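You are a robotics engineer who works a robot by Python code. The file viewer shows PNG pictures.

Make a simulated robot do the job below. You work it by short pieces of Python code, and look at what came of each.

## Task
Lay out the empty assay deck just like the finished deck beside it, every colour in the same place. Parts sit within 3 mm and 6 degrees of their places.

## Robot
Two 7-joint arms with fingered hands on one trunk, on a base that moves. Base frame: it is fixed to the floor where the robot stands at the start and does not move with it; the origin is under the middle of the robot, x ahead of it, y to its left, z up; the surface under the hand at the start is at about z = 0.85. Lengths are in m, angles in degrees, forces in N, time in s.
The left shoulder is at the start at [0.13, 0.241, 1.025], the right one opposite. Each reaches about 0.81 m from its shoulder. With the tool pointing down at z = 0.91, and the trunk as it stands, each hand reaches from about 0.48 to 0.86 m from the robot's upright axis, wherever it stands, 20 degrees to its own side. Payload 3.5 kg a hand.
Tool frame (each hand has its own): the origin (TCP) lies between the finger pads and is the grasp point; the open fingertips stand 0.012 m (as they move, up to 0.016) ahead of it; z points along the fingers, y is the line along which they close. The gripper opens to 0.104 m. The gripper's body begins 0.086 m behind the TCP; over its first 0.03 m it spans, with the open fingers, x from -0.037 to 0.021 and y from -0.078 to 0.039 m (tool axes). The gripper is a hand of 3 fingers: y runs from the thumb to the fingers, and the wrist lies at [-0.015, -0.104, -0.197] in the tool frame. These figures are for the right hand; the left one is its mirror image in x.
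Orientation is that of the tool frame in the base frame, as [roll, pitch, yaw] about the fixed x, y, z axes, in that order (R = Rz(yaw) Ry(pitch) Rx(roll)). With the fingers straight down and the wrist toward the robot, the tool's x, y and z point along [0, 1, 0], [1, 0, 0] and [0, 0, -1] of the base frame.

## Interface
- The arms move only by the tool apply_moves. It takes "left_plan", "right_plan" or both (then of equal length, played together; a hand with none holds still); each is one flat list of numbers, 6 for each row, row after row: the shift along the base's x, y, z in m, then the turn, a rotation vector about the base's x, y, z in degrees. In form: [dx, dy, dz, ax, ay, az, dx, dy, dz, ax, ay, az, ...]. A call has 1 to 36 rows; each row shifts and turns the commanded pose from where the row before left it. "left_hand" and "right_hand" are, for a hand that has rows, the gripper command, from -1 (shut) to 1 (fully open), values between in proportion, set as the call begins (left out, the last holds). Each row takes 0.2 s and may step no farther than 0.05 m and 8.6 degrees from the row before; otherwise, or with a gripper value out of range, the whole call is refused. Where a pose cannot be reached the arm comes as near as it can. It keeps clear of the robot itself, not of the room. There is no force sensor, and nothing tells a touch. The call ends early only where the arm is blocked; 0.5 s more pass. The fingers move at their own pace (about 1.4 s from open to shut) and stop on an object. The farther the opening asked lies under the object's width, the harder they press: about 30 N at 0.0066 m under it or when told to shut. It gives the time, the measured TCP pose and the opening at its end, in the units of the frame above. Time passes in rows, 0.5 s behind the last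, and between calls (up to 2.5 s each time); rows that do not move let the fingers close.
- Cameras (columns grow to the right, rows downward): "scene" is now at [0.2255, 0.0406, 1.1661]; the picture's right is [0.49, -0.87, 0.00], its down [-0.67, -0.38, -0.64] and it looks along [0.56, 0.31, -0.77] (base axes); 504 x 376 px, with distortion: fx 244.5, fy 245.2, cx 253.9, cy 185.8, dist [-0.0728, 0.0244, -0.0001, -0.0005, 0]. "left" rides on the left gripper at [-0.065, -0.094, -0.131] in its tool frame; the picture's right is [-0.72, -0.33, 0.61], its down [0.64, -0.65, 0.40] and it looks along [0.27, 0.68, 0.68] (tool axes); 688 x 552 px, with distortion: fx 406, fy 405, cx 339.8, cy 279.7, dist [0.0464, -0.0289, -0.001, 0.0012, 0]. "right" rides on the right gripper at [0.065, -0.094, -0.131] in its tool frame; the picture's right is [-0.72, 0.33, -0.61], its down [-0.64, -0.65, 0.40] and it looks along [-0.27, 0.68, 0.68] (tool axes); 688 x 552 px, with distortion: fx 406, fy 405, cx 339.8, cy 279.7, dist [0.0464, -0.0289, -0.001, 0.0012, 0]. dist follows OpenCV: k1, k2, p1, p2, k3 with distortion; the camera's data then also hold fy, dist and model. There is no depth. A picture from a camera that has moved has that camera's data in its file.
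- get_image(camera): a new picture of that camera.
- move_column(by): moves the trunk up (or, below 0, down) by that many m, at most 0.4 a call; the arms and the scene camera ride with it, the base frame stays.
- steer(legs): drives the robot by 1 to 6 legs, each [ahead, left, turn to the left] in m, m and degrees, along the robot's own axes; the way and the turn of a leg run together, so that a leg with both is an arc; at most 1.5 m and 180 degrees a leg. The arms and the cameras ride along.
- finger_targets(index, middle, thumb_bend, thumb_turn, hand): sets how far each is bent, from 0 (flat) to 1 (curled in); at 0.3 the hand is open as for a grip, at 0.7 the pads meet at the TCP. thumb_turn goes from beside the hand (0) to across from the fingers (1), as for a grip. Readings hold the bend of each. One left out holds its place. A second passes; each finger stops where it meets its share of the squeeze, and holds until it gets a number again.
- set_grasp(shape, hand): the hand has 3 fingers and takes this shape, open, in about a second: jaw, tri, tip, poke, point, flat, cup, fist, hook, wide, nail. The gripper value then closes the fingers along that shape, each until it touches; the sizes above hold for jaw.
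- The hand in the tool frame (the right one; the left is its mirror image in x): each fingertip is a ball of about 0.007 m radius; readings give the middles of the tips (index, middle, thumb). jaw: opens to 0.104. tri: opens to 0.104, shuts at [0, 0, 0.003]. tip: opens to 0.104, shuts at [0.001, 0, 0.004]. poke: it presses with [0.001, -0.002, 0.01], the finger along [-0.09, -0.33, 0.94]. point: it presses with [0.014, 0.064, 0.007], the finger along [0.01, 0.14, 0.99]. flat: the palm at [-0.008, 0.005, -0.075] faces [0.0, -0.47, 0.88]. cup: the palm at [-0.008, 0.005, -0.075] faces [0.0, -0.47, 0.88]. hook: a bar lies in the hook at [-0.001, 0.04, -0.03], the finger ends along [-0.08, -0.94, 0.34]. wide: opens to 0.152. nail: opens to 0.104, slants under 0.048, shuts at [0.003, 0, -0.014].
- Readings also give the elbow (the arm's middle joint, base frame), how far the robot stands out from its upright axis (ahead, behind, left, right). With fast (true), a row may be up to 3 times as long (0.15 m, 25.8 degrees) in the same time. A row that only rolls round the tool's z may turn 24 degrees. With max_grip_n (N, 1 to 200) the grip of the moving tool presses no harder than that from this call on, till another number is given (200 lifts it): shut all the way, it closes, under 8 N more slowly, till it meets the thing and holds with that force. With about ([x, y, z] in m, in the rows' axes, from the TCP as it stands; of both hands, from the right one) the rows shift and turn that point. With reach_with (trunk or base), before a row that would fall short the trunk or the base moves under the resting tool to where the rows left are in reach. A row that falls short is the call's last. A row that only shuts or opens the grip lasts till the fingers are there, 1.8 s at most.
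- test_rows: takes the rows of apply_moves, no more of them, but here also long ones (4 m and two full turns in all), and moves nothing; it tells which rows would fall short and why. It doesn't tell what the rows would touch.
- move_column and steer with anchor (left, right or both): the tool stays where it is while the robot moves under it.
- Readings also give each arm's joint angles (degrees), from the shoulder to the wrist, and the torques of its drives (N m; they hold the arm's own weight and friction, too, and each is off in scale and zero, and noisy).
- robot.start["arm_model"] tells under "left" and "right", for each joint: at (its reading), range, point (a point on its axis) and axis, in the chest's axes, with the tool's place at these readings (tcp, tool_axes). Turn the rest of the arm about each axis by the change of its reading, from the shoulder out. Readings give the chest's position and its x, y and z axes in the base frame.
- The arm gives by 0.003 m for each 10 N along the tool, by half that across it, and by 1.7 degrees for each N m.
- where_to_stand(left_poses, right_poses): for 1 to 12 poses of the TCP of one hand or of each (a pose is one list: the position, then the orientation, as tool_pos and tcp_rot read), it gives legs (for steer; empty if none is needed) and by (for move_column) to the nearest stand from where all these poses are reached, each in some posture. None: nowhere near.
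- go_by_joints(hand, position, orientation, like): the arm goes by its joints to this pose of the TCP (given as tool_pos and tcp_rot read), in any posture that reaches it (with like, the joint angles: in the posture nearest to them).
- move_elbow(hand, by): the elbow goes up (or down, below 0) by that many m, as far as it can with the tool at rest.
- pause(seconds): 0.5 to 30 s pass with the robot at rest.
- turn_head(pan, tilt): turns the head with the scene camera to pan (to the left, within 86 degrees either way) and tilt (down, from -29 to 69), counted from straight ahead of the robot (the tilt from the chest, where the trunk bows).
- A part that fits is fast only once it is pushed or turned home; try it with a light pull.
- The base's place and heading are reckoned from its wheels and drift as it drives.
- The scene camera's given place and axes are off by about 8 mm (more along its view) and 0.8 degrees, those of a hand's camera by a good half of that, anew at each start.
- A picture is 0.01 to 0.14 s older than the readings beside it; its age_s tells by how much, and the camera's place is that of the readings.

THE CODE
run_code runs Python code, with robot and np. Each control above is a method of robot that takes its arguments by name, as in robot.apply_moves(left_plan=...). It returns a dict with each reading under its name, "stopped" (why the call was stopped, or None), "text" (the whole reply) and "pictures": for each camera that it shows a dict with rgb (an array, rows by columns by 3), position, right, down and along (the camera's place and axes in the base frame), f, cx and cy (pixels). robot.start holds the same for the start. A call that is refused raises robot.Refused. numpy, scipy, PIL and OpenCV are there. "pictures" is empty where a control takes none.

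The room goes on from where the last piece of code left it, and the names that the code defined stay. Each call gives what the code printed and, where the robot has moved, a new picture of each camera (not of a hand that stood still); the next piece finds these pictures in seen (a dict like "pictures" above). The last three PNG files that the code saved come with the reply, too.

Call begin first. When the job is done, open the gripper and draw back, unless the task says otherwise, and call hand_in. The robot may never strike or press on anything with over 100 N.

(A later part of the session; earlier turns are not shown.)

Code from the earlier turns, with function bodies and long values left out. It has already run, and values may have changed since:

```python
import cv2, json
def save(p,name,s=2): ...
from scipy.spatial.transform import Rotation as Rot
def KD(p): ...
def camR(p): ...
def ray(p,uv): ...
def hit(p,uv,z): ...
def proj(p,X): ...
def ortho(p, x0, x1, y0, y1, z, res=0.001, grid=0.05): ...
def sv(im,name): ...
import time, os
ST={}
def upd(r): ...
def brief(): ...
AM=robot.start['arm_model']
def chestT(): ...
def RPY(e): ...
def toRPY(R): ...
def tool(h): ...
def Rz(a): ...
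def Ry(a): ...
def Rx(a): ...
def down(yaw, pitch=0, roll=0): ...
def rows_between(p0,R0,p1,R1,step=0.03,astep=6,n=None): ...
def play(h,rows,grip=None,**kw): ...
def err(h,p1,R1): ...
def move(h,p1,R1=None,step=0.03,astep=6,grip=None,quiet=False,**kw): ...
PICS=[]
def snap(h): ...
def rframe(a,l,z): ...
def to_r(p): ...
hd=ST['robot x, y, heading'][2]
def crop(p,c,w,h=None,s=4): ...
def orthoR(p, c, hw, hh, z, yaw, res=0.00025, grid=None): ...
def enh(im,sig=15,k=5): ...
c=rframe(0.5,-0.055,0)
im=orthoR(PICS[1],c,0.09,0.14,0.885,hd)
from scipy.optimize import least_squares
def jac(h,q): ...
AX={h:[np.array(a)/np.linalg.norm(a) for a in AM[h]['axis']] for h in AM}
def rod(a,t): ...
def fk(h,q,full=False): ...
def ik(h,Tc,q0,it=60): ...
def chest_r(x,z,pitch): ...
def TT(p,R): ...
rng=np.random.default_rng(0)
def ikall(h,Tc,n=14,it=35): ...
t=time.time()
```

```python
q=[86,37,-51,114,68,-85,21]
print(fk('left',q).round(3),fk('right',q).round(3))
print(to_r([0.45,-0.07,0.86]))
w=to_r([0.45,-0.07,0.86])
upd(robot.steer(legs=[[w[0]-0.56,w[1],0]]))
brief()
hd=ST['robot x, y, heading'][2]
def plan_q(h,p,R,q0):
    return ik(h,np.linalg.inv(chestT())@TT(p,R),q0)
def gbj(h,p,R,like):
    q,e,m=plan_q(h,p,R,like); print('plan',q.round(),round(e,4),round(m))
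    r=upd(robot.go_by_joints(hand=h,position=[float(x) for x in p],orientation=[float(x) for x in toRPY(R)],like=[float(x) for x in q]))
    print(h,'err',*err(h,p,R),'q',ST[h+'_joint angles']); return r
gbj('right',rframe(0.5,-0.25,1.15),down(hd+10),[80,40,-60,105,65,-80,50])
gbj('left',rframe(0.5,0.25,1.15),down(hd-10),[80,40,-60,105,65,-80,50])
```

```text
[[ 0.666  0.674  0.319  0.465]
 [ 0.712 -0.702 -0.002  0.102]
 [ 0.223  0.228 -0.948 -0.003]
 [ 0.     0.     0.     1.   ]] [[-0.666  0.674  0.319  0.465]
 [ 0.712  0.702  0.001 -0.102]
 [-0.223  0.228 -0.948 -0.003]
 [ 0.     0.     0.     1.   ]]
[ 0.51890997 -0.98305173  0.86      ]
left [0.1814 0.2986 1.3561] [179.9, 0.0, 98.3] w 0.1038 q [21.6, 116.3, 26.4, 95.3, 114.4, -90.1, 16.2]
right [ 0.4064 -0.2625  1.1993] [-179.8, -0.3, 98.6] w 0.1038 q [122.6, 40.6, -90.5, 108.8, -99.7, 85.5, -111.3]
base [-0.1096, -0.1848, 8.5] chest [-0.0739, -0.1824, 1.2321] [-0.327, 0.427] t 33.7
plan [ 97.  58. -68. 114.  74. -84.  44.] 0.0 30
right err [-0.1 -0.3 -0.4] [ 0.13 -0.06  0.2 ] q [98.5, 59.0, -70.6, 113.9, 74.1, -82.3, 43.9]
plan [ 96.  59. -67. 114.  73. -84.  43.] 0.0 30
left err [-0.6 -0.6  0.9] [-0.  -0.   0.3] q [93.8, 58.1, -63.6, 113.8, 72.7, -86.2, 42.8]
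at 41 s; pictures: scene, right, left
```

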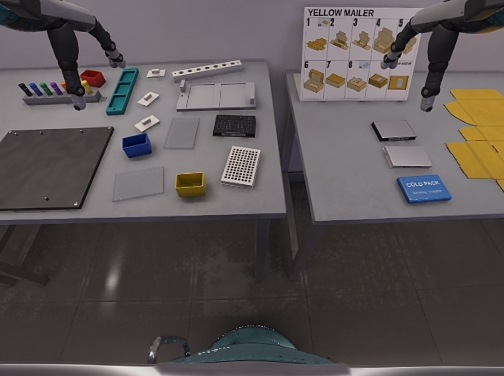

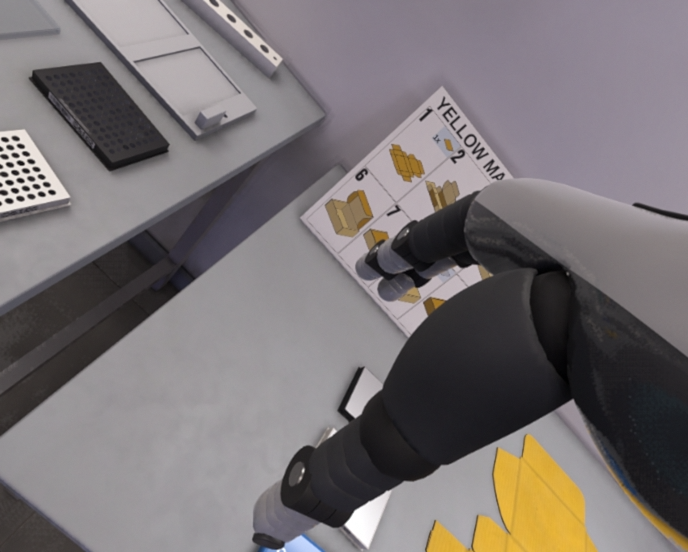

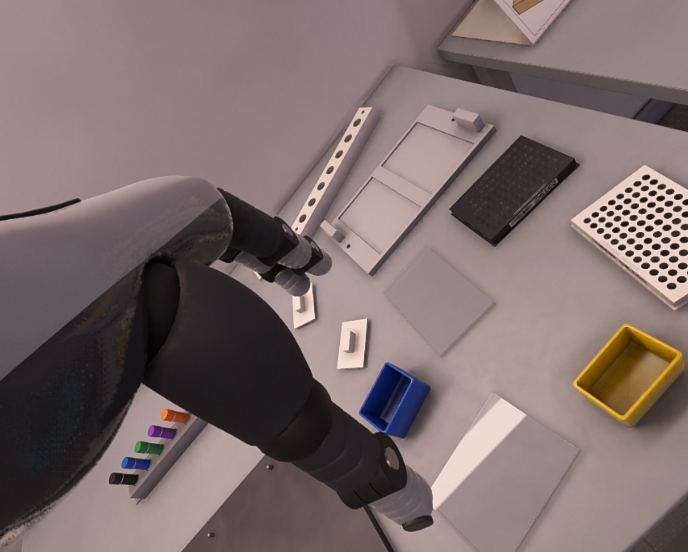

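```python
sc=snap('scene')
W0=hit(sc,[(242,166)],0.865)[0]; print(W0,to_r(W0))
CN={'right':(np.array([0.065,-0.094,-0.131]),None),'left':(np.array([-0.065,-0.094,-0.131]),None)}
for h in CN:
    p=snap(h); CN[h]=(CN[h][0],p['tR'].T@camR(p))
def viewpose(h,X,R,uv,d):
    c,Rc=CN[h]; v=np.array([(uv[0]-340)/406,(uv[1]-280)/405,1]); v/=np.linalg.norm(v)
    return np.array(X)-R@(c+Rc@v*d)
def calposes(h,X,n=18):
    sg=1 if h=='right' else -1; out=[]; q=ST[h+'_joint angles']
    yaws=np.linspace(-25,80,n)
    for yw in yaws:
        for k in range(200):
            R=down(hd+sg*yw,rng.uniform(-25,10),rng.uniform(-18,18))
            uv=[rng.uniform(120,240),rng.uniform(110,380)]
            if h=='left': uv[0]=680-uv[0]
            p=viewpose(h,X,R,uv,rng.uniform(0.24,0.36))
            if p[2]<0.94: continue
            q1,e,m=plan_q(h,p,R,q)
            if e<0.001 and m>18 and q1[5]<-35: out.append((p,R)); q=q1; break
    return out
PS=calposes('right',W0)
print(len(PS)); print(np.array([to_r(p) for p,R in PS]).round(2))
CALR=[]
for p,R in PS:
    r=move('right',p,R)
    if r['stopped']: break
    upd(robot.pause(seconds=0.5))
    CALR.append(snap('right'))
def sheet(ims,cols,s=0.5):
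    ims=[cv2.resize(np.asarray(i).astype(np.uint8),None,fx=s,fy=s,interpolation=cv2.INTER_AREA) for i in ims]
    while len(ims)%cols: ims.append(ims[0]*0)
    return np.vstack([np.hstack(ims[i:i+cols]) for i in range(0,len(ims),cols)])
sv(sheet([p['rgb'] for p in CALR],5,0.45),'a.png')
```

```text
[ 0.43013838 -0.07512571  0.865     ] [0.55005028 0.02888901 0.865     ]
18
[[ 0.44 -0.03  1.02]
 [ 0.47 -0.01  0.97]
 [ 0.54 -0.04  1.05]
 [ 0.53  0.02  1.01]
 [ 0.49 -0.04  0.99]
 [ 0.47 -0.06  0.97]
 [ 0.45 -0.11  1.01]
 [ 0.55 -0.02  1.06]
 [ 0.52 -0.12  1.04]
 [ 0.52 -0.18  0.96]
 [ 0.55 -0.02  1.04]
 [ 0.58 -0.09  1.04]
 [ 0.53 -0.09  1.01]
 [ 0.59 -0.05  0.96]
 [ 0.57 -0.04  0.99]
 [ 0.51 -0.02  1.03]
 [ 0.61  0.01  1.03]
 [ 0.6   0.03  1.03]]
right err [ 0.8 -0.3 -0.8] [ 0.06  0.2  -0.32] q [87.0, 20.7, -80.9, 111.5, 58.9, -101.9, 113.7] w 0.1036
right err [-0.2  0.7 -0.5] [-0.39  0.07  0.01] q [88.4, 7.8, -95.2, 102.0, 45.6, -103.0, 110.1] w 0.1036
right err [-1.3  1.7  2.6] [ 0.26 -0.23 -0.04] q [94.2, 14.3, -80.0, 79.8, 68.8, -93.2, 76.7] w 0.1036
right err [ 1.3 -1.1 -2.2] [-0.03  0.07 -0.03] q [93.3, 2.5, -91.5, 81.0, 51.7, -92.5, 82.1] w 0.1036
right err [-0.4 -1.   1.7] [-0.05 -0.31 -0.03] q [86.4, 26.5, -82.6, 102.7, 62.3, -80.9, 81.0] w 0.1036
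right err [0.6 0.3 1. ] [ 0.07  0.24 -0.05] q [84.5, 31.2, -88.3, 114.1, 48.4, -79.9, 81.1] w 0.1036
right err [ 0.4  0.5 -1.5] [ 0.2  -0.34 -0.2 ] q [92.2, 35.2, -84.8, 108.0, 73.6, -85.2, 61.0] w 0.1036
right err [-0.5 -0.  -0.8] [-0.06  0.08  0.54] q [94.2, 22.0, -81.7, 90.6, 65.8, -73.3, 53.3] w 0.1036
right err [-2.4 -1.   0.7] [-0.03 -0.13  0.02] q [99.8, 28.1, -89.3, 98.6, 68.1, -85.7, 39.5] w 0.1036
right err [0.8 0.5 2.9] [ 0.09 -0.18 -0.28] q [81.8, 45.7, -81.6, 90.4, 86.0, -61.2, 18.2] w 0.1036
right err [ 0.2 -0.7 -0.5] [-0.4   0.48  0.17] q [93.1, 22.6, -83.1, 88.0, 71.4, -66.9, 30.8] w 0.1036
right err [-1.4 -2.1 -1.8] [0.25 0.17 0.25] q [95.7, 26.3, -86.4, 84.4, 73.6, -68.3, 13.4] w 0.1036
right err [-0.8 -0.5 -1.7] [-0.06 -0.15  0.03] q [92.9, 28.2, -86.9, 91.5, 75.7, -70.4, 12.9] w 0.1036
right err [0.7 0.6 0.9] [-0.12  0.32  0.27] q [87.5, 13.3, -83.9, 60.9, 83.4, -65.7, -9.7] w 0.1036
right err [-2.2  1.5  0.6] [ 0.03 -0.06 -0.12] q [84.0, 28.9, -82.7, 88.6, 71.2, -46.9, -2.0] w 0.1036
right err [ 0.5 -0.9  2.9] [ 0.06 -0.01  0.02] q [92.9, 25.0, -84.7, 94.9, 77.3, -62.3, 0.4] w 0.1036
right err [ 0.4  0.1 -2.8] [-0.15 -0.05  0.07] q [93.1, -1.0, -79.3, 39.7, 92.1, -69.8, -37.6] w 0.1036
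right err [-0.8  1.4  0.8] [ 0.01 -0.04  0.35] q [94.7, -3.2, -80.9, 37.0, 97.1, -70.7, -44.8] w 0.1036
at 72 s; pictures: scene, right, a.png
```

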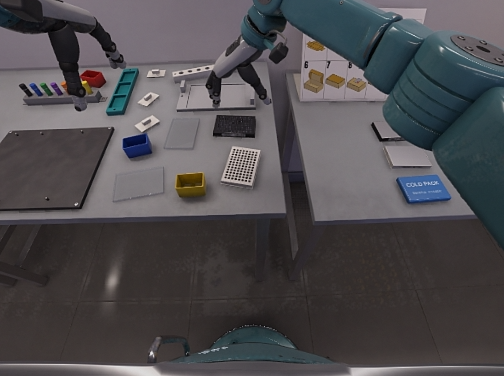

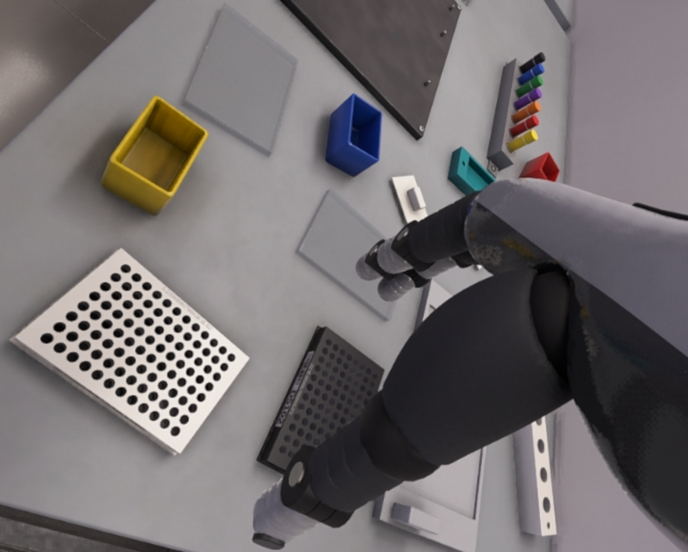

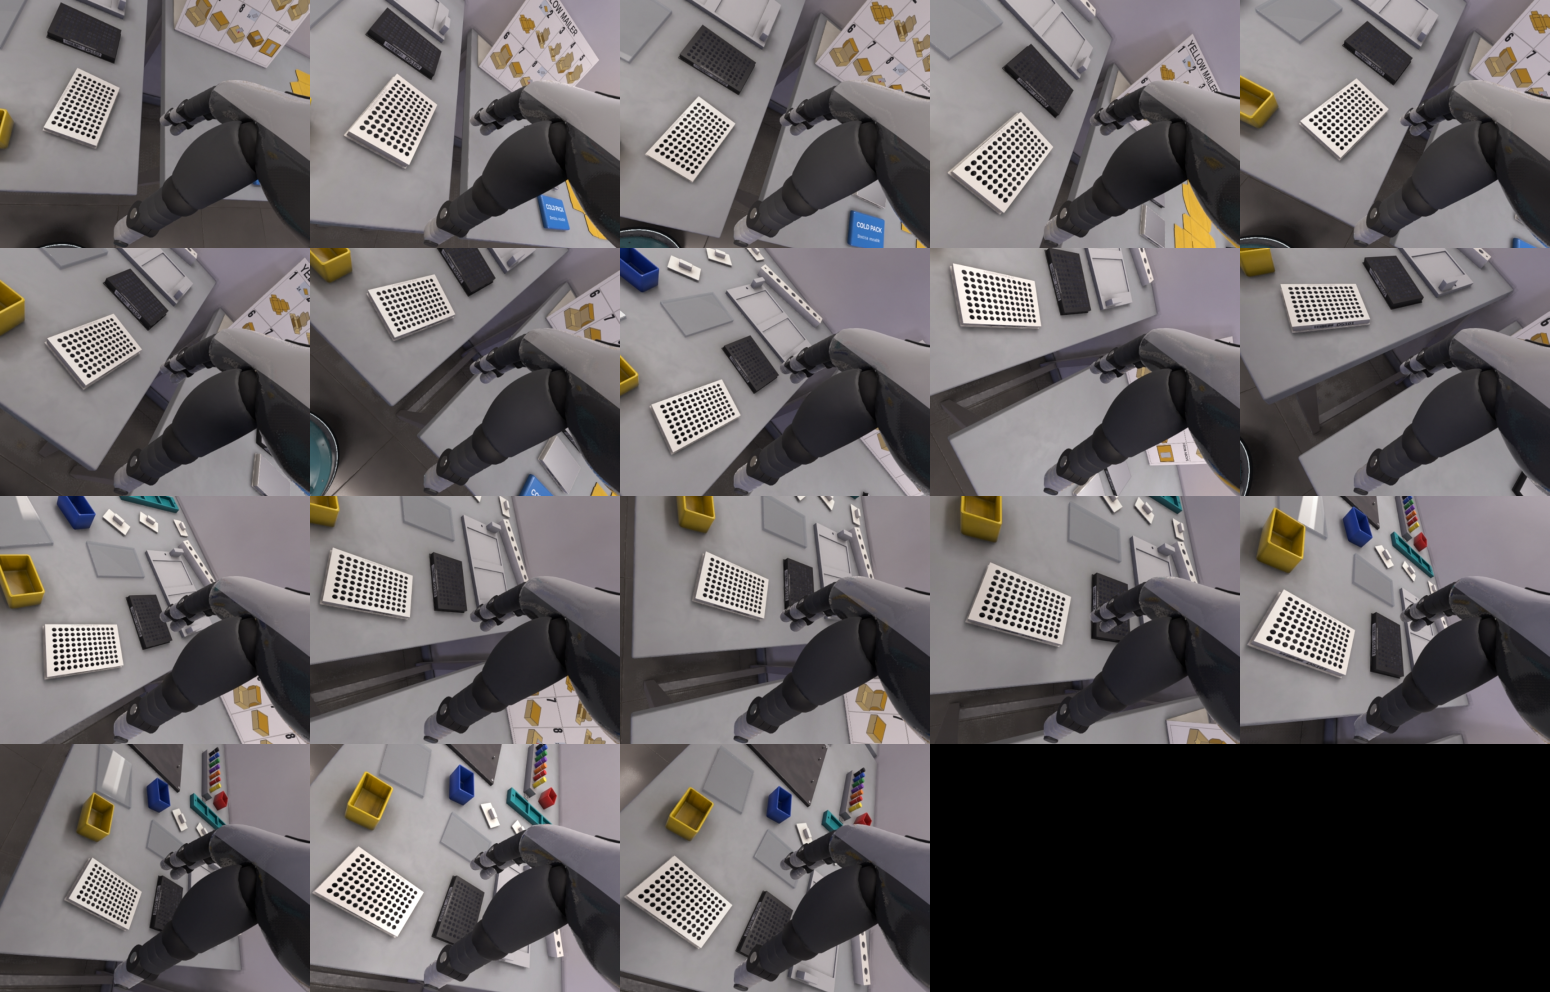

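```python
move('right',rframe(0.55,-0.15,1.15),down(hd+45))
move('right',rframe(0.45,-0.4,1.15),down(hd+10))
PS=calposes('left',W0)
print(len(PS)); print(np.array([to_r(p) for p,R in PS]).round(2).T)
CALL=[]
move('left',PS[0][0]+[0,0,0.05],PS[0][1])
for p,R in PS:
    r=move('left',p,R,quiet=True)
    if r['stopped']: break
    upd(robot.pause(seconds=0.5))
    CALL.append(snap('left'))
sv(sheet([p['rgb'] for p in CALL],5,0.45),'a.png')
brief()
```

```text
right err [ 0.5 -1.6 -0.5] [-0.   0.   0.2] q [103.5, 42.1, -78.6, 91.1, 92.6, -69.3, 5.4] w 0.1036
right err [0.6 0.2 1.1] [ 0.13 -0.06 -0.2 ] q [101.4, 84.1, -73.5, 112.7, 86.8, -75.0, 19.9] w 0.1036
18
[[0.42 0.44 0.46 0.52 0.44 0.47 0.51 0.53 0.57 0.54 0.55 0.52 0.51 0.59
  0.56 0.6  0.53 0.63]
 [0.05 0.11 0.12 0.08 0.14 0.14 0.16 0.16 0.1  0.15 0.17 0.06 0.12 0.05
  0.06 0.15 0.07 0.14]
 [1.03 0.96 1.07 0.98 0.95 0.95 1.   0.94 1.01 0.95 1.   1.01 1.03 0.97
  1.02 0.94 1.03 0.97]]
left err [-1.   0.9 -0.3] [-0.13  0.29 -0.14] q [118.1, 7.2, -100.4, 110.1, 82.1, -107.2, 118.4] w 0.1037
left [0.4966 0.0471 0.971 ] [173.1, -4.8, 19.3] w 0.1037 q [86.8, 23.7, -85.6, 43.8, 123.6, -61.4, -73.3]
right [ 0.3948 -0.5146  1.1501] [180.0, 0.0, 108.4] w 0.1036 q [99.7, 83.9, -70.6, 112.5, 86.9, -76.1, 19.8]
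base [-0.1096, -0.185, 8.5] chest [-0.0731, -0.1809, 1.232] [-0.325, 0.429] t 112.6
at 113 s; pictures: scene, right, left, a.png
```

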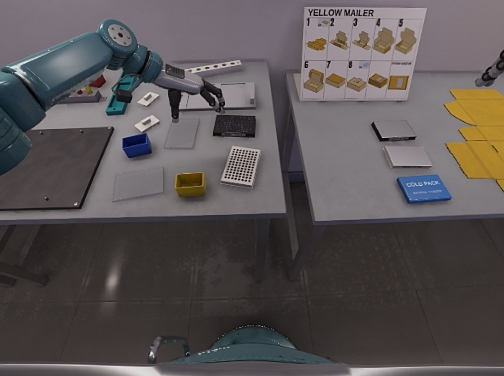

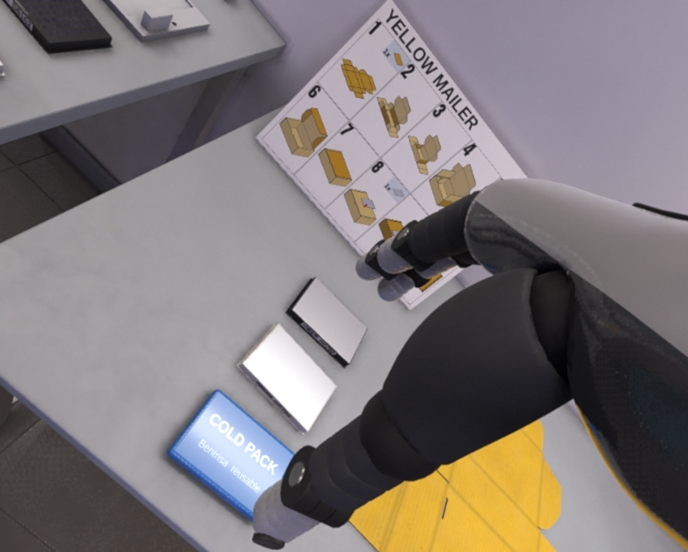

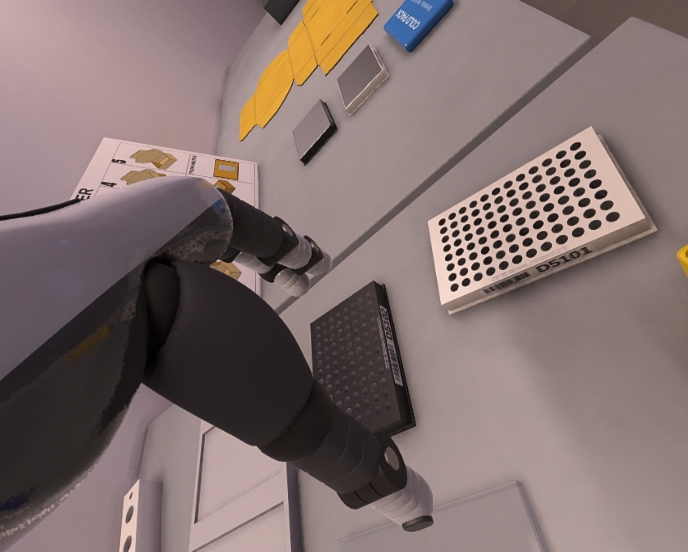

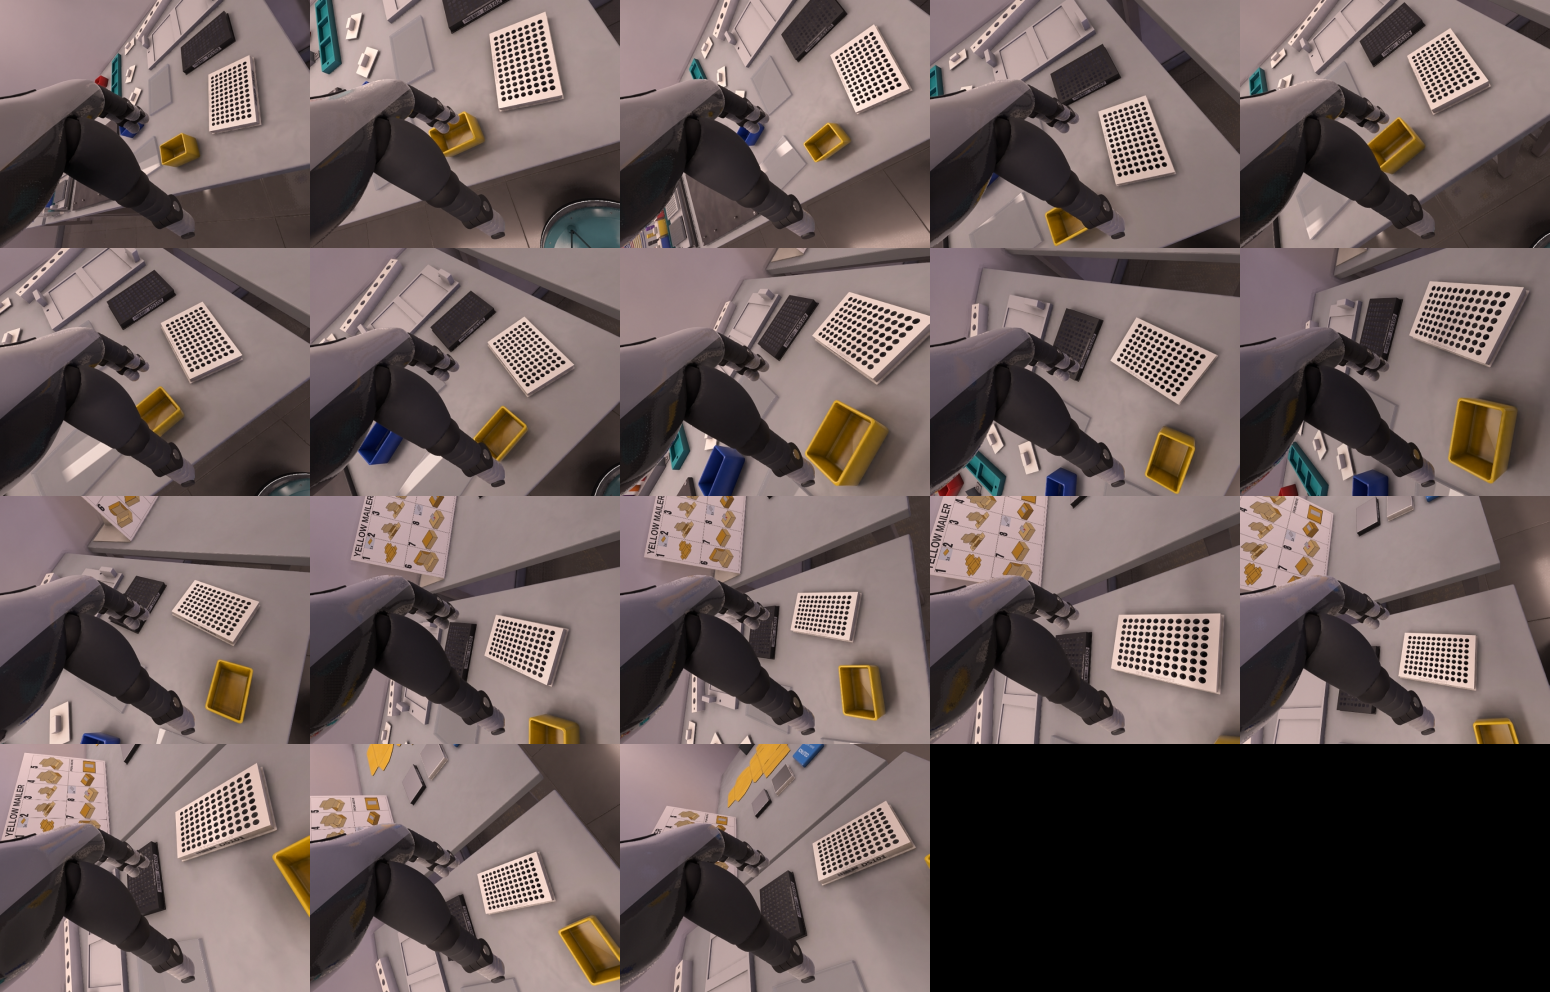

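```python
def ortho_pts(c,hw,hh,z,yaw,res,rc):
    rc=np.array(rc,float).reshape(-1,2); R=Rz(yaw)
    return np.array([c[0],c[1],z])+(hh-rc[:,1]*res)[:,None]*R[:,0]+(hw-rc[:,0]*res)[:,None]*R[:,1]
def wells(p,c,z=0.865,yaw=0,res=0.00025):
    im=orthoR(p,c,0.09,0.09,z,yaw,res); g=cv2.cvtColor(im,cv2.COLOR_RGB2GRAY).astype(np.float32)
    bg=cv2.morphologyEx(cv2.GaussianBlur(g,(0,0),2),cv2.MORPH_CLOSE,np.ones((41,41)))
    dk=1-g/np.maximum(bg,1)
    n,lab,st,ce=cv2.connectedComponentsWithStats((dk>0.42).astype(np.uint8))
    ok=[i for i in range(1,n) if 330<st[i,4]<800 and 19<st[i,2]<35 and 19<st[i,3]<35]
    P=ortho_pts(c,0.09,0.09,z,yaw,res,ce[ok])
    D=np.linalg.norm(P[:,None]-P[None],axis=2); P=P[((D>0.008)&(D<0.0102)).sum(1)>=2]
    return P
GRID=np.array([[(i-5.5)*0.009,(j-3.5)*0.009,0] for i in range(12) for j in range(8)])
OBS=[]
for p in CALR+CALL:
    P=wells(p,W0)
    if len(P)!=96: print(p['id'],len(P)); continue
    m=P.mean(0); u,s,vt=np.linalg.svd(P-m); ax=vt[0]*np.sign(vt[0][0]); yaw=np.degrees(np.arctan2(ax[1],ax[0]))
    G=GRID@Rz(yaw).T+m; idx=np.linalg.norm(G[:,None]-P[None],axis=2).argmin(1)
    assert len(set(idx))==96
    uv=proj(p,P[idx]); K,D=KD(p)
    ok,rv,tv=cv2.solvePnP(GRID,uv,K,D,flags=cv2.SOLVEPNP_IPPE); rv,tv=cv2.solvePnPRefineLM(GRID,uv,K,D,rv,tv)
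    e=cv2.projectPoints(GRID,rv,tv,K,D)[0].reshape(-1,2)-uv
    Rc=camR(p); Rw=Rc@cv2.Rodrigues(rv)[0]; tw=Rc@tv.ravel()+p['position']
    print(p['cam'],p['id'],'rms %.3f'%np.sqrt((e**2).mean()),tw.round(4),toRPY(Rw).round(2))
    OBS.append((p,uv,cv2.Rodrigues(rv)[0],tv.ravel()))
```

```text
right 7 rms 0.029 [ 0.4409 -0.076   0.8676] [-0.36 -0.44 -2.41]
right 8 rms 0.036 [ 0.4395 -0.0751  0.8685] [-0.23 -0.42 -2.48]
right 9 rms 0.035 [ 0.4415 -0.0751  0.8674] [-0.1  -0.65 -2.31]
right 10 rms 0.038 [ 0.4395 -0.0736  0.8695] [-0.13 -0.45 -2.41]
right 11 rms 0.033 [ 0.4429 -0.0757  0.8676] [-0.19 -0.45 -2.38]
right 12 rms 0.032 [ 0.442  -0.0742  0.8678] [-0.06 -0.51 -2.47]
right 13 rms 0.029 [ 0.4444 -0.0732  0.8689] [ 0.01 -0.65 -2.32]
right 14 rms 0.029 [ 0.4428 -0.0746  0.8675] [ 0.07 -0.51 -2.47]
right 15 rms 0.034 [ 0.4436 -0.0717  0.8692] [ 0.18 -0.65 -2.19]
right 16 rms 0.036 [ 0.4446 -0.0739  0.8674] [ 0.02 -0.5  -2.52]
right 17 rms 0.029 [ 0.4432 -0.073   0.8689] [ 0.31 -0.41 -2.5 ]
right 18 rms 0.034 [ 0.4441 -0.0716  0.8688] [ 0.28 -0.49 -2.39]
right 19 rms 0.028 [ 0.4437 -0.0707  0.8691] [ 0.36 -0.43 -2.3 ]
right 20 rms 0.039 [ 0.444  -0.0715  0.8677] [ 0.34 -0.39 -2.45]
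right 21 rms 0.034 [ 0.4423 -0.0727  0.869 ] [ 0.47 -0.27 -2.37]
right 22 rms 0.032 [ 0.4444 -0.0702  0.8686] [ 0.38 -0.24 -2.23]
right 23 rms 0.042 [ 0.4425 -0.0695  0.8677] [ 0.42 -0.11 -2.3 ]
right 24 rms 0.041 [ 0.4439 -0.0692  0.8681] [ 0.45 -0.05 -2.35]
left 25 rms 0.031 [ 0.4437 -0.0663  0.8628] [ 0.53 -0.2  -2.49]
left 26 rms 0.040 [ 0.4434 -0.0685  0.8617] [ 0.39 -0.42 -2.47]
left 27 rms 0.031 [ 0.4444 -0.0687  0.8615] [ 0.33 -0.48 -2.51]
left 28 rms 0.043 [ 0.4451 -0.0678  0.8605] [ 0.4  -0.54 -2.23]
left 29 rms 0.037 [ 0.4438 -0.068   0.8621] [ 0.4  -0.46 -2.34]
left 30 rms 0.035 [ 0.4452 -0.0688  0.8624] [ 0.26 -0.61 -2.27]
left 31 rms 0.031 [ 0.4449 -0.0704  0.8614] [ 0.23 -0.62 -2.32]
left 32 rms 0.037 [ 0.4446 -0.0697  0.8616] [ 0.24 -0.54 -2.39]
left 33 rms 0.040 [ 0.4443 -0.0699  0.8602] [ 0.12 -0.59 -2.5 ]
left 34 rms 0.040 [ 0.445  -0.0718  0.862 ] [ 0.04 -0.57 -2.53]
left 35 rms 0.031 [ 0.445  -0.0718  0.8619] [-0.04 -0.62 -2.22]
left 36 rms 0.037 [ 0.4453 -0.0729  0.8614] [-0.11 -0.62 -2.52]
left 37 rms 0.032 [ 0.4454 -0.0738  0.8637] [-0.24 -0.67 -2.56]
left 38 rms 0.038 [ 0.4439 -0.0739  0.8614] [-0.33 -0.55 -2.5 ]
left 39 rms 0.033 [ 0.4455 -0.074   0.8617] [-0.34 -0.6  -2.35]
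left 40 rms 0.041 [ 0.4433 -0.0729  0.8624] [-0.25 -0.43 -2.44]
left 41 rms 0.036 [ 0.4439 -0.0739  0.8609] [-0.44 -0.43 -2.5 ]
left 42 rms 0.036 [ 0.4427 -0.0742  0.8622] [-0.29 -0.46 -2.4 ]
at 113 s; pictures: none, as the robot has not moved
```

```python
def v2T(v): return TT(v[:3],Rot.from_rotvec(v[3:6]).as_matrix())
def T2v(T): return np.r_[T[:3,3],Rot.from_matrix(T[:3,:3]).as_rotvec()]
inv=np.linalg.inv
def camT(p): return TT(np.array(p['position']),camR(p))
for h in('right','left'):
    M=np.array([T2v(inv(TT(o[0]['tp'],o[0]['tR']))@camT(o[0])) for o in OBS if o[0]['cam']==h])
    print(h,'mean',M.mean(0).round(5),'std',M.std(0).round(5))
NOM={}
for h in('right','left'):
    M=np.array([T2v(inv(TT(o[0]['tp'],o[0]['tR']))@camT(o[0])) for o in OBS if o[0]['cam']==h]); NOM[h]=v2T(M.mean(0))
Cm=chestT()
srcs={'cam':lambda p:camT(p)@inv(NOM[p['cam']]),'tool':lambda p:TT(p['tp'],p['tR']),'fk':lambda p:Cm@fk(p['cam'],p['q'])}
RES={}
for name,f in srcs.items():
    Tt=[f(o[0]) for o in OBS]
    def res(x):
        out=[]
        for o,T in zip(OBS,Tt):
            h=o[0]['cam']; X=v2T(x[0:6] if h=='right' else x[6:12])@NOM[h]
            Tp=v2T(x[12:18])
            # tool pose implied by the picture vs read
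            Ti=Tp@inv(TT(o[3],o[2]))@inv(X)
            out.append(np.r_[(Ti[:3,3]-T[:3,3])/0.0007,Rot.from_matrix(Ti[:3,:3]@T[:3,:3].T).as_rotvec()/0.002])
        return np.concatenate(out)
    s=least_squares(res,np.r_[np.zeros(12),0.443,-0.072,0.865,0,0,-0.04])
    r=s.fun.reshape(-1,6)*np.r_[[0.7]*3,[np.degrees(0.002)]*3]; RES[name]=(s.x,r)
    print(name,'R',(s.x[:3]*1000).round(2),np.degrees(s.x[3:6]).round(2),'L',(s.x[6:9]*1000).round(2),np.degrees(s.x[9:12]).round(2),'plate',s.x[12:15].round(4),np.degrees(s.x[15:]).round(2))
    print('  std R',r[:18].std(0).round(2),'L',r[18:].std(0).round(2),'meanR',r[:18].mean(0).round(2))
print(np.round([np.corrcoef(RES['cam'][1][:,i],RES['tool'][1][:,i])[0,1] for i in range(6)],2))
print(np.round([np.corrcoef(RES['cam'][1][:,i],RES['fk'][1][:,i])[0,1] for i in range(6)],2))
print(np.round([np.corrcoef(RES['tool'][1][:,i],RES['fk'][1][:,i])[0,1] for i in range(6)],2))
```

```text
right mean [ 0.06463 -0.09363 -0.13146 -0.67884  0.83572  2.3445 ] std [0.00067 0.00099 0.00081 0.00147 0.00152 0.00196]
left mean [-0.06502 -0.09254 -0.13001 -0.67847 -0.83717 -2.34554] std [0.00087 0.00065 0.0007  0.00205 0.0016  0.00156]
cam R [3.53 1.17 5.43] [ 0.5   0.14 -0.18] L [-0.83 -3.79 -0.48] [ 0.57 -0.27 -0.12] plate [ 0.4402 -0.0705  0.8624] [-0.02 -0.01 -2.24]
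  std R [0.64 0.42 0.41 0.05 0.08 0.06] L [0.39 0.59 0.53 0.06 0.05 0.04] meanR [ 0.07  0.03 -0.01  0.01  0.   -0.  ]
tool R [3.96 0.75 4.  ] [ 0.52  0.16 -0.2 ] L [-0.66 -4.58 -1.87] [ 0.6  -0.28 -0.13] plate [ 0.4396 -0.0702  0.8639] [-0.02  0.02 -2.22]
  std R [0.71 0.56 0.64 0.1  0.08 0.07] L [0.46 0.58 0.53 0.07 0.07 0.06] meanR [-0.03 -0.04  0.03  0.02  0.01  0.  ]
fk R [3.79 0.63 4.76] [ 0.51  0.1  -0.18] L [-0.9  -4.95 -2.15] [ 0.53 -0.32 -0.09] plate [ 0.4404 -0.0703  0.862 ] [-0.11 -0.01 -2.23]
  std R [0.25 0.32 1.15 0.05 0.06 0.04] L [0.34 0.39 3.42 0.05 0.1  0.06] meanR [ 0.03 -0.01 -0.01 -0.   -0.   -0.01]
[-0.01  0.03  0.05  0.52  0.42 -0.29]
[ 0.17 -0.04 -0.33  0.46  0.17  0.08]
[ 0.03  0.02 -0.09  0.3  -0.3  -0.08]
at 113 s; pictures: none, as the robot has not moved
```

```python
XM={}
x=(RES['cam'][0]+RES['tool'][0]+RES['fk'][0])/3
XM['right']=v2T(RES['tool'][0][:6]*0.5+RES['cam'][0][:6]*0.5)@NOM['right']; XM['left']=v2T(RES['tool'][0][6:12]*0.5+RES['cam'][0][6:12]*0.5)@NOM['left']
TPL=v2T((RES['tool'][0][12:]+RES['cam'][0][12:])/2)
_snap0=snap
def snap(h):
    p=_snap0(h); p['chest']=chestT(); return p
def pnp_plate(p):
    P=wells(p,W0); assert len(P)==96
    G=GRID@TPL[:3,:3].T+P.mean(0); idx=np.linalg.norm(G[:,None]-P[None],axis=2).argmin(1)
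    uv=proj(p,P[idx]); K,D=KD(p)
    ok,rv,tv=cv2.solvePnP(GRID,uv,K,D,flags=cv2.SOLVEPNP_IPPE); rv,tv=cv2.solvePnPRefineLM(GRID,uv,K,D,rv,tv)
    return TPL@inv(TT(tv.ravel(),cv2.Rodrigues(rv)[0]))@inv(XM[p['cam']])
move('left',viewpose('left',W0,down(hd-45,-10),(500,250),0.26),down(hd-45,-10))
p=snap('left'); T0=pnp_plate(p); acc=np.zeros(3)
np.set_printoptions(suppress=True,linewidth=170)
TEST=[]
for d in([0,0,0],[0,0,0],[1,0,0],[1,0,0],[-1,0,0],[0,0.5,0],[0,0.5,0],[0,-1,0],[0,0,-1],[0,0,-20],[0,0,20],[20,0,0],[-20,0,0],[0,20,0],[0,-20,0],[0,0,0]):
    acc+=d
    play('left',[list(np.array(d)/1000)+[0,0,0]])
    p=snap('left'); T=pnp_plate(p); TEST.append((p,T))
    f=p['chest']@fk('left',p['q']); c=camT(p)@inv(NOM['left'])
    print(d,'true-cmd',((T[:3,3]-T0[:3,3])*1000-acc).round(2),np.degrees(T2v(T@inv(T0))[3:]).round(2),'read-true',((p['tp']-T[:3,3])*1000).round(1),'cam',((c[:3,3]-T[:3,3])*1000).round(1),'fk',((f[:3,3]-T[:3,3])*1000).round(1),ST['chest position'])
```

```text
left err [-1.8 -1.4 -0.2] [-0.12 -0.16  0.1 ] q [101.8, 25.9, -111.6, 75.6, 98.5, -45.7, 3.2] w 0.1037
[0, 0, 0] true-cmd [ 0.25 -0.22  0.57] [ 0.07 -0.06  0.01] read-true [ 0.5 -0.5 -0.1] cam [ 1.3 -0.1  0.7] fk [ 0.3 -0.9  0.3] [-0.0734, -0.1817, 1.2305]
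[0, 0, 0] true-cmd [ 0.28 -0.17  0.57] [ 0.06 -0.05 -0.02] read-true [ 0.5 -0.5 -0.1] cam [ 1.3 -0.1  0.7] fk [ 0.  -0.7 -0.5] [-0.0734, -0.1816, 1.2305]
[1, 0, 0] true-cmd [0.32 0.08 0.57] [ 0.07 -0.03 -0.01] read-true [0.6 0.5 0.5] cam [-0.1  0.  -0.4] fk [-0.3 -0.7 -0.6] [-0.0734, -0.1816, 1.2305]
[1, 0, 0] true-cmd [ 0.4   0.39 -0.53] [ 0.06 -0.05  0.01] read-true [ 0.8  0.3 -0.6] cam [0.6 0.3 0.3] fk [ 0.  -0.9 -0.3] [-0.0734, -0.1816, 1.2305]
[-1, 0, 0] true-cmd [ 0.24 -0.16 -0.48] [ 0.08 -0.03 -0.06] read-true [ 0.2 -0.3 -0.1] cam [ 0.7  0.5 -0.4] fk [ 0.3 -0.2  0.2] [-0.0734, -0.1816, 1.2305]
[0, 0.5, 0] true-cmd [ 0.34 -0.51  0.42] [ 0.07 -0.03 -0.04] read-true [-0.3 -0.3  0.4] cam [ 0.7  0.7 -0.4] fk [-0.2 -0.6 -0. ] [-0.0735, -0.1816, 1.2305]
[0, 0.5, 0] true-cmd [ 0.19 -0.14  0.65] [ 0.1  -0.05 -0.01] read-true [ 0.   1.  -0.8] cam [-0.3 -0.   0. ] fk [-0.1  0.1 -0.2] [-0.0735, -0.1816, 1.2305]
[0, -1, 0] true-cmd [ 0.15 -0.02  0.65] [ 0.08 -0.04 -0.03] read-true [ 0.2 -1.  -0.2] cam [ 0.3  0.3 -0.5] fk [ 0.3 -1.   0.4] [-0.0734, -0.1816, 1.2305]
[0, 0, -1] true-cmd [ 0.27 -0.05  0.3 ] [ 0.08 -0.05 -0.02] read-true [0.2 0.1 0.8] cam [ 0.9 -0.  -0.5] fk [-0.  -0.2 -0.5] [-0.0734, -0.1816, 1.2305]
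[0, 0, -20] true-cmd [-0.33 -0.01 -0.2 ] [ 0.07 -0.   -0.02] read-true [-0.   0.5 -0.3] cam [-0.6 -0.4 -0.1] fk [ 0.  -0.5 -0.3] [-0.0733, -0.1816, 1.2305]
[0, 0, 20] true-cmd [-1.18 -0.39 -0.45] [ 0.08 -0.06 -0.04] read-true [0.5 0.2 0.4] cam [1.2 0.2 0.1] fk [ 0.2 -1.2  0.9] [-0.0744, -0.1822, 1.2331]
[20, 0, 0] true-cmd [-0.59 -0.27  0.27] [ 0.01  0.03 -0.03] read-true [-0.8 -1.1  1.2] cam [ 0.1 -0.2 -0.5] fk [-0.3 -1.3  0.9] [-0.0745, -0.182, 1.233]
[-20, 0, 0] true-cmd [-0.31  0.15 -0.02] [ 0.11 -0.19 -0.03] read-true [ 1.2 -0.4 -0.6] cam [0.3 0.1 0.1] fk [ 0.1 -1.   0.5] [-0.0742, -0.1821, 1.233]
[0, 20, 0] true-cmd [-0.63  0.71 -0.16] [-0.   -0.04 -0.06] read-true [ 0.2 -0.3 -0.2] cam [ 1.5 -0.3  0.5] fk [ 0.  -1.7  0.6] [-0.0741, -0.1821, 1.233]
[0, -20, 0] true-cmd [-0.21 -1.12  1.56] [ 0.15 -0.04 -0.01] read-true [-0.8 -0.4 -0.1] cam [ 0.  -0.2  0.6] fk [-0.5 -0.6  0.2] [-0.0741, -0.1817, 1.2311]
[0, 0, 0] true-cmd [-0.23 -1.2   1.31] [ 0.09 -0.04 -0.02] read-true [-0.6 -0.5  0. ] cam [ 0.  -0.2  0.7] fk [ 0.1 -0.4  1. ] [-0.0739, -0.182, 1.2311]
at 123 s; pictures: scene, left
```

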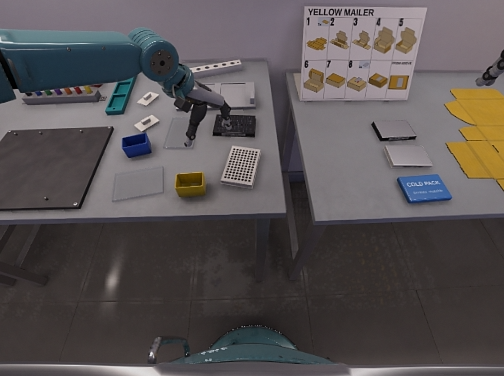

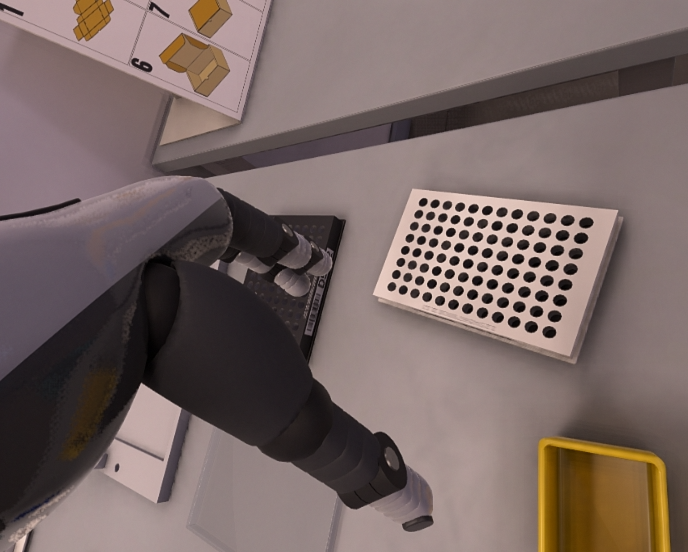

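```python
def meanT(Ts,w=None):
    w=np.ones(len(Ts)) if w is None else np.array(w,float); w=w/w.sum()
    return TT(sum(wi*T[:3,3] for wi,T in zip(w,Ts)),Rot.from_matrix([T[:3,:3] for T in Ts]).mean(w).as_matrix())
def setcam(p,C):
    p['position']=C[:3,3].copy(); p['right'],p['down'],p['along']=C[:3,0].copy(),C[:3,1].copy(),C[:3,2].copy()
def cal(p):
    h=p['cam']
    if h=='scene': return p
    if 'raw' not in p: p['raw']=camT(p)
    Ts=[TT(p['tp'],p['tR']),p['raw']@inv(NOM[h])]
    if 'chest' in p: Ts.append(p['chest']@fk(h,p['q']))
    p['T']=meanT(Ts,[1,1,0.6][:len(Ts)]); setcam(p,p['T']@XM[h]); return p
for p in PICS: cal(p)
def snap(h):
    p=_snap0(h); p['chest']=chestT(); return cal(p)
def hdg(): return ST['robot x, y, heading'][2]
move('left',rframe(0.5,0.3,1.22),down(hd-10))
move('right',rframe(0.5,-0.3,1.22),down(hd+10))
upd(robot.move_column(by=-0.15))
upd(robot.steer(legs=[[0.11,0.12,2.0]]))
brief(); print(ST['chest axes'],ST['stands out'])
sc=snap('scene'); save(sc,'a.png',3)
```

```text
left err [4.8 0.1 0.5] [ 0.3  -0.11 -0.  ] q [141.0, 61.1, -110.9, 103.3, 95.2, -71.9, 32.0] w 0.1037
right err [1.8 2.4 1.9] [-0.19  0.25 -0.3 ] q [106.7, 60.1, -67.6, 103.8, 82.3, -89.0, 33.0] w 0.1036
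left [0.4178 0.3403 1.0702] [179.8, -0.1, 90.4] w 0.1037 q [105.1, 65.5, -52.5, 114.7, 83.2, -95.6, 36.0]
right [ 0.5283 -0.2493  1.0719] [-179.9, 0.0, 110.3] w 0.1036 q [92.8, 57.7, -35.1, 114.6, 77.3, -105.8, 35.7]
base [-0.0211, -0.0469, 10.5] chest [0.0634, -0.0334, 1.0885] [-0.181, 0.573] t 131.4
[[0.9541, 0.1761, -0.2424], [-0.1816, 0.9834, -0.0004], [0.2383, 0.0444, 0.9702]] [0.583, 0.24, 0.58, 0.564]
at 131 s; pictures: scene, right, left, a.png
```

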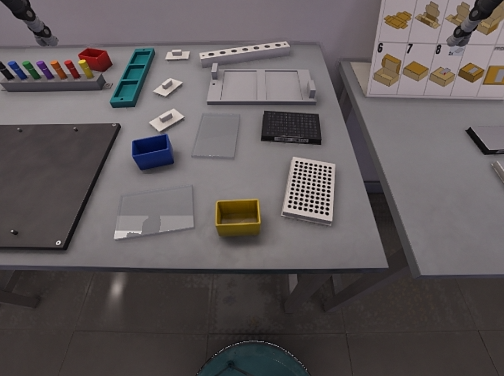

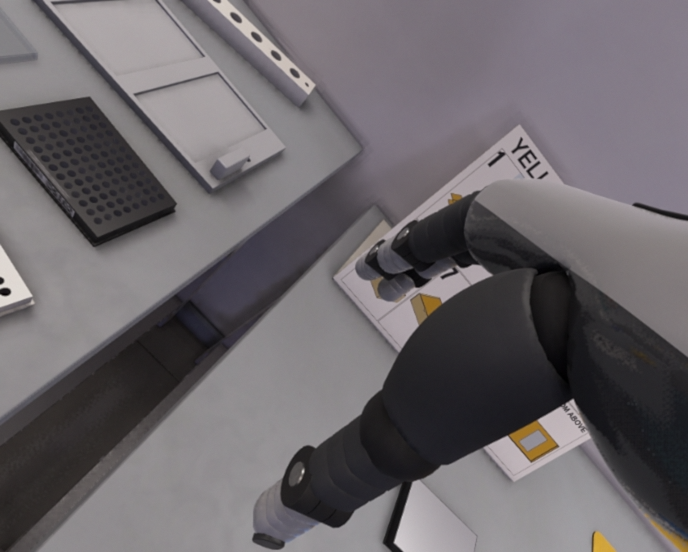

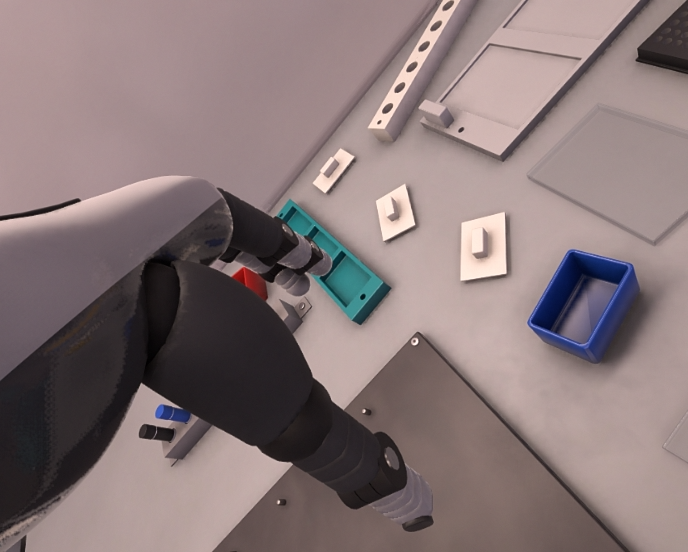

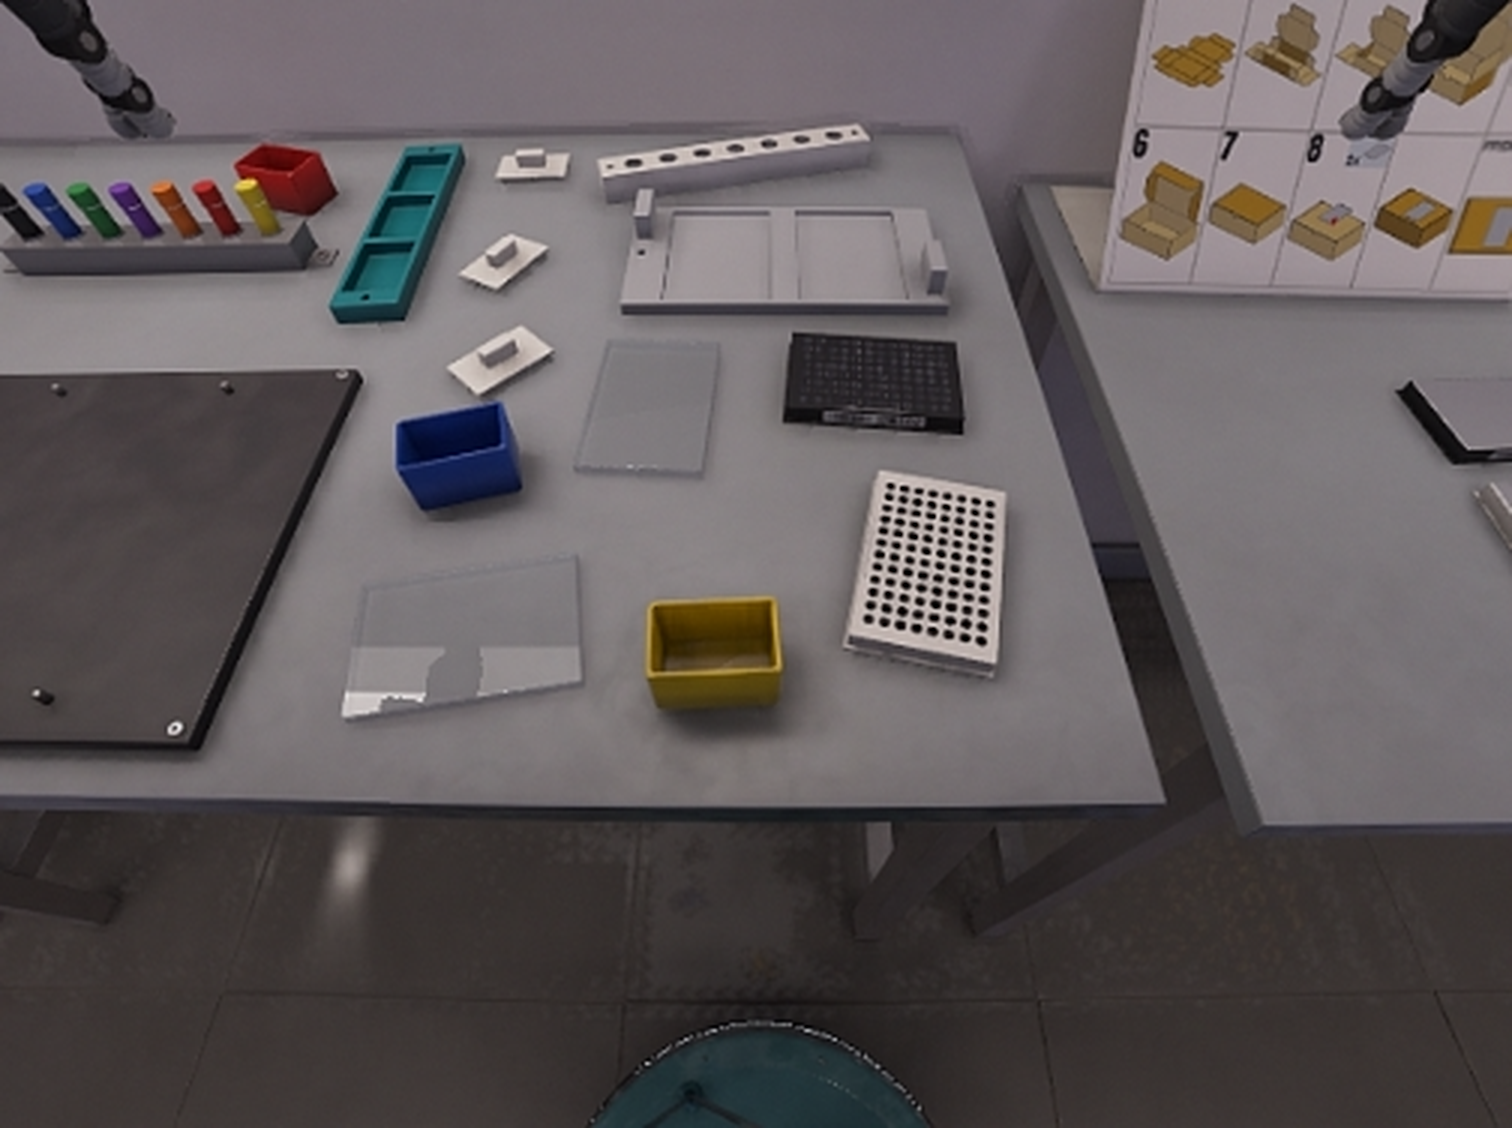

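```python
hd=hdg()
print(to_r(hit(sc,[(262,85),(245,51),(133,75),(119,123),(66,248),(386,267),(320,44)],0.86)))
def reach(h,p,R):
    q,e,m=plan_q(h,p,R,ST[h+'_joint angles']); return round(e*1000,1),round(m),q.round()
V1=[]
for a,l,z,yw,pt in((0.66,-0.10,1.0,0,-5),(0.70,-0.14,0.96,25,0),(0.74,-0.06,0.97,0,0),(0.66,-0.02,0.93,-15,5)):
    p=rframe(a,l,z);R=down(hd+yw,pt); print(reach('right',p,R))
    move('right',p,R); V1.append(snap('right'))
move('right',rframe(0.55,-0.3,1.05),down(hd+10))
for a,l,z,yw,pt in((0.66,0.08,1.0,0,-5),(0.70,0.15,0.96,-25,0),(0.74,0.06,0.97,0,0),(0.7,0.35,0.99,10,0)):
    p=rframe(a,l,z);R=down(hd+yw,pt); print(reach('left',p,R))
    move('left',p,R); V1.append(snap('left'))
sv(sheet([p['rgb'] for p in V1[:4]],2,1),'a.png');sv(sheet([p['rgb'] for p in V1[4:]],2,1),'b.png')
```

```text
[[ 0.76114941 -0.02463381  0.86      ]
 [ 0.94020109  0.02223941  0.86      ]
 [ 0.81614375  0.32481534  0.86      ]
 [ 0.62056236  0.29846596  0.86      ]
 [ 0.33084157  0.29171807  0.86      ]
 [ 0.30204214 -0.19918892  0.86      ]
 [ 0.98937031 -0.21196293  0.86      ]]
(np.float64(0.0), 28, array([111.,  19., -76.,  73.,  66., -87.,  51.]))
right err [-1.2  0.7 -0.5] [-0.   0.  -0.1] q [102.4, 16.3, -62.1, 73.5, 54.3, -95.3, 47.5] w 0.1037
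(np.float64(0.0), 41, array([ 99.,  24., -65.,  67.,  67., -74.,  14.]))
right err [-0.9 -0.  -0.2] [-0.14  0.02  0.2 ] q [96.8, 23.5, -59.8, 67.6, 63.8, -76.2, 13.0] w 0.1037
(np.float64(0.0), 24, array([107.,   1., -72.,  41.,  55., -75.,  39.]))
right err [ 0.4 -1.2  0.6] [ 0.04  0.31 -0.2 ] q [104.7, 0.3, -64.6, 40.5, 48.7, -77.0, 36.9] w 0.1037
(np.float64(0.0), 26, array([106.,   7., -86.,  74.,  49., -89.,  82.]))
right err [-1.1 -0.1 -1.9] [ 0.06 -0.51  0.4 ] q [96.6, 5.0, -72.1, 75.2, 35.8, -95.4, 74.5] w 0.1037
right err [1.8 3.2 1.8] [-0.04  0.09 -0.  ] q [97.7, 56.9, -48.1, 106.1, 74.6, -95.8, 31.8] w 0.1037
(np.float64(0.0), 30, array([114.,  17., -82.,  71.,  70., -85.,  54.]))
left err [-0.2  0.4 -1.3] [-0.04  0.2  -0.2 ] q [106.7, 15.7, -68.9, 71.5, 59.7, -91.9, 49.8] w 0.1037
(np.float64(0.0), 44, array([101.,  28., -69.,  68.,  71., -71.,  14.]))
left err [ 1.1 -0.5  3.6] [ 0.1  -0.44  0.4 ] q [99.8, 26.8, -65.5, 68.4, 68.6, -73.1, 13.7] w 0.1037
(np.float64(0.0), 26, array([108.,   3., -76.,  43.,  59., -74.,  40.]))
left err [-1.7 -0.6 -2.6] [-0.35  0.24 -0.1 ] q [105.9, 2.7, -70.4, 43.2, 53.9, -75.6, 39.1] w 0.1037
(np.float64(0.0), 37, array([105.,  44., -70.,  68.,  63., -78.,  32.]))
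left err [-1.  -0.9  0. ] [-0.06 -0.13 -0.2 ] q [103.7, 43.3, -66.9, 68.5, 61.4, -79.4, 31.3] w 0.1037
at 149 s; pictures: scene, right, left, a.png, b.png
```

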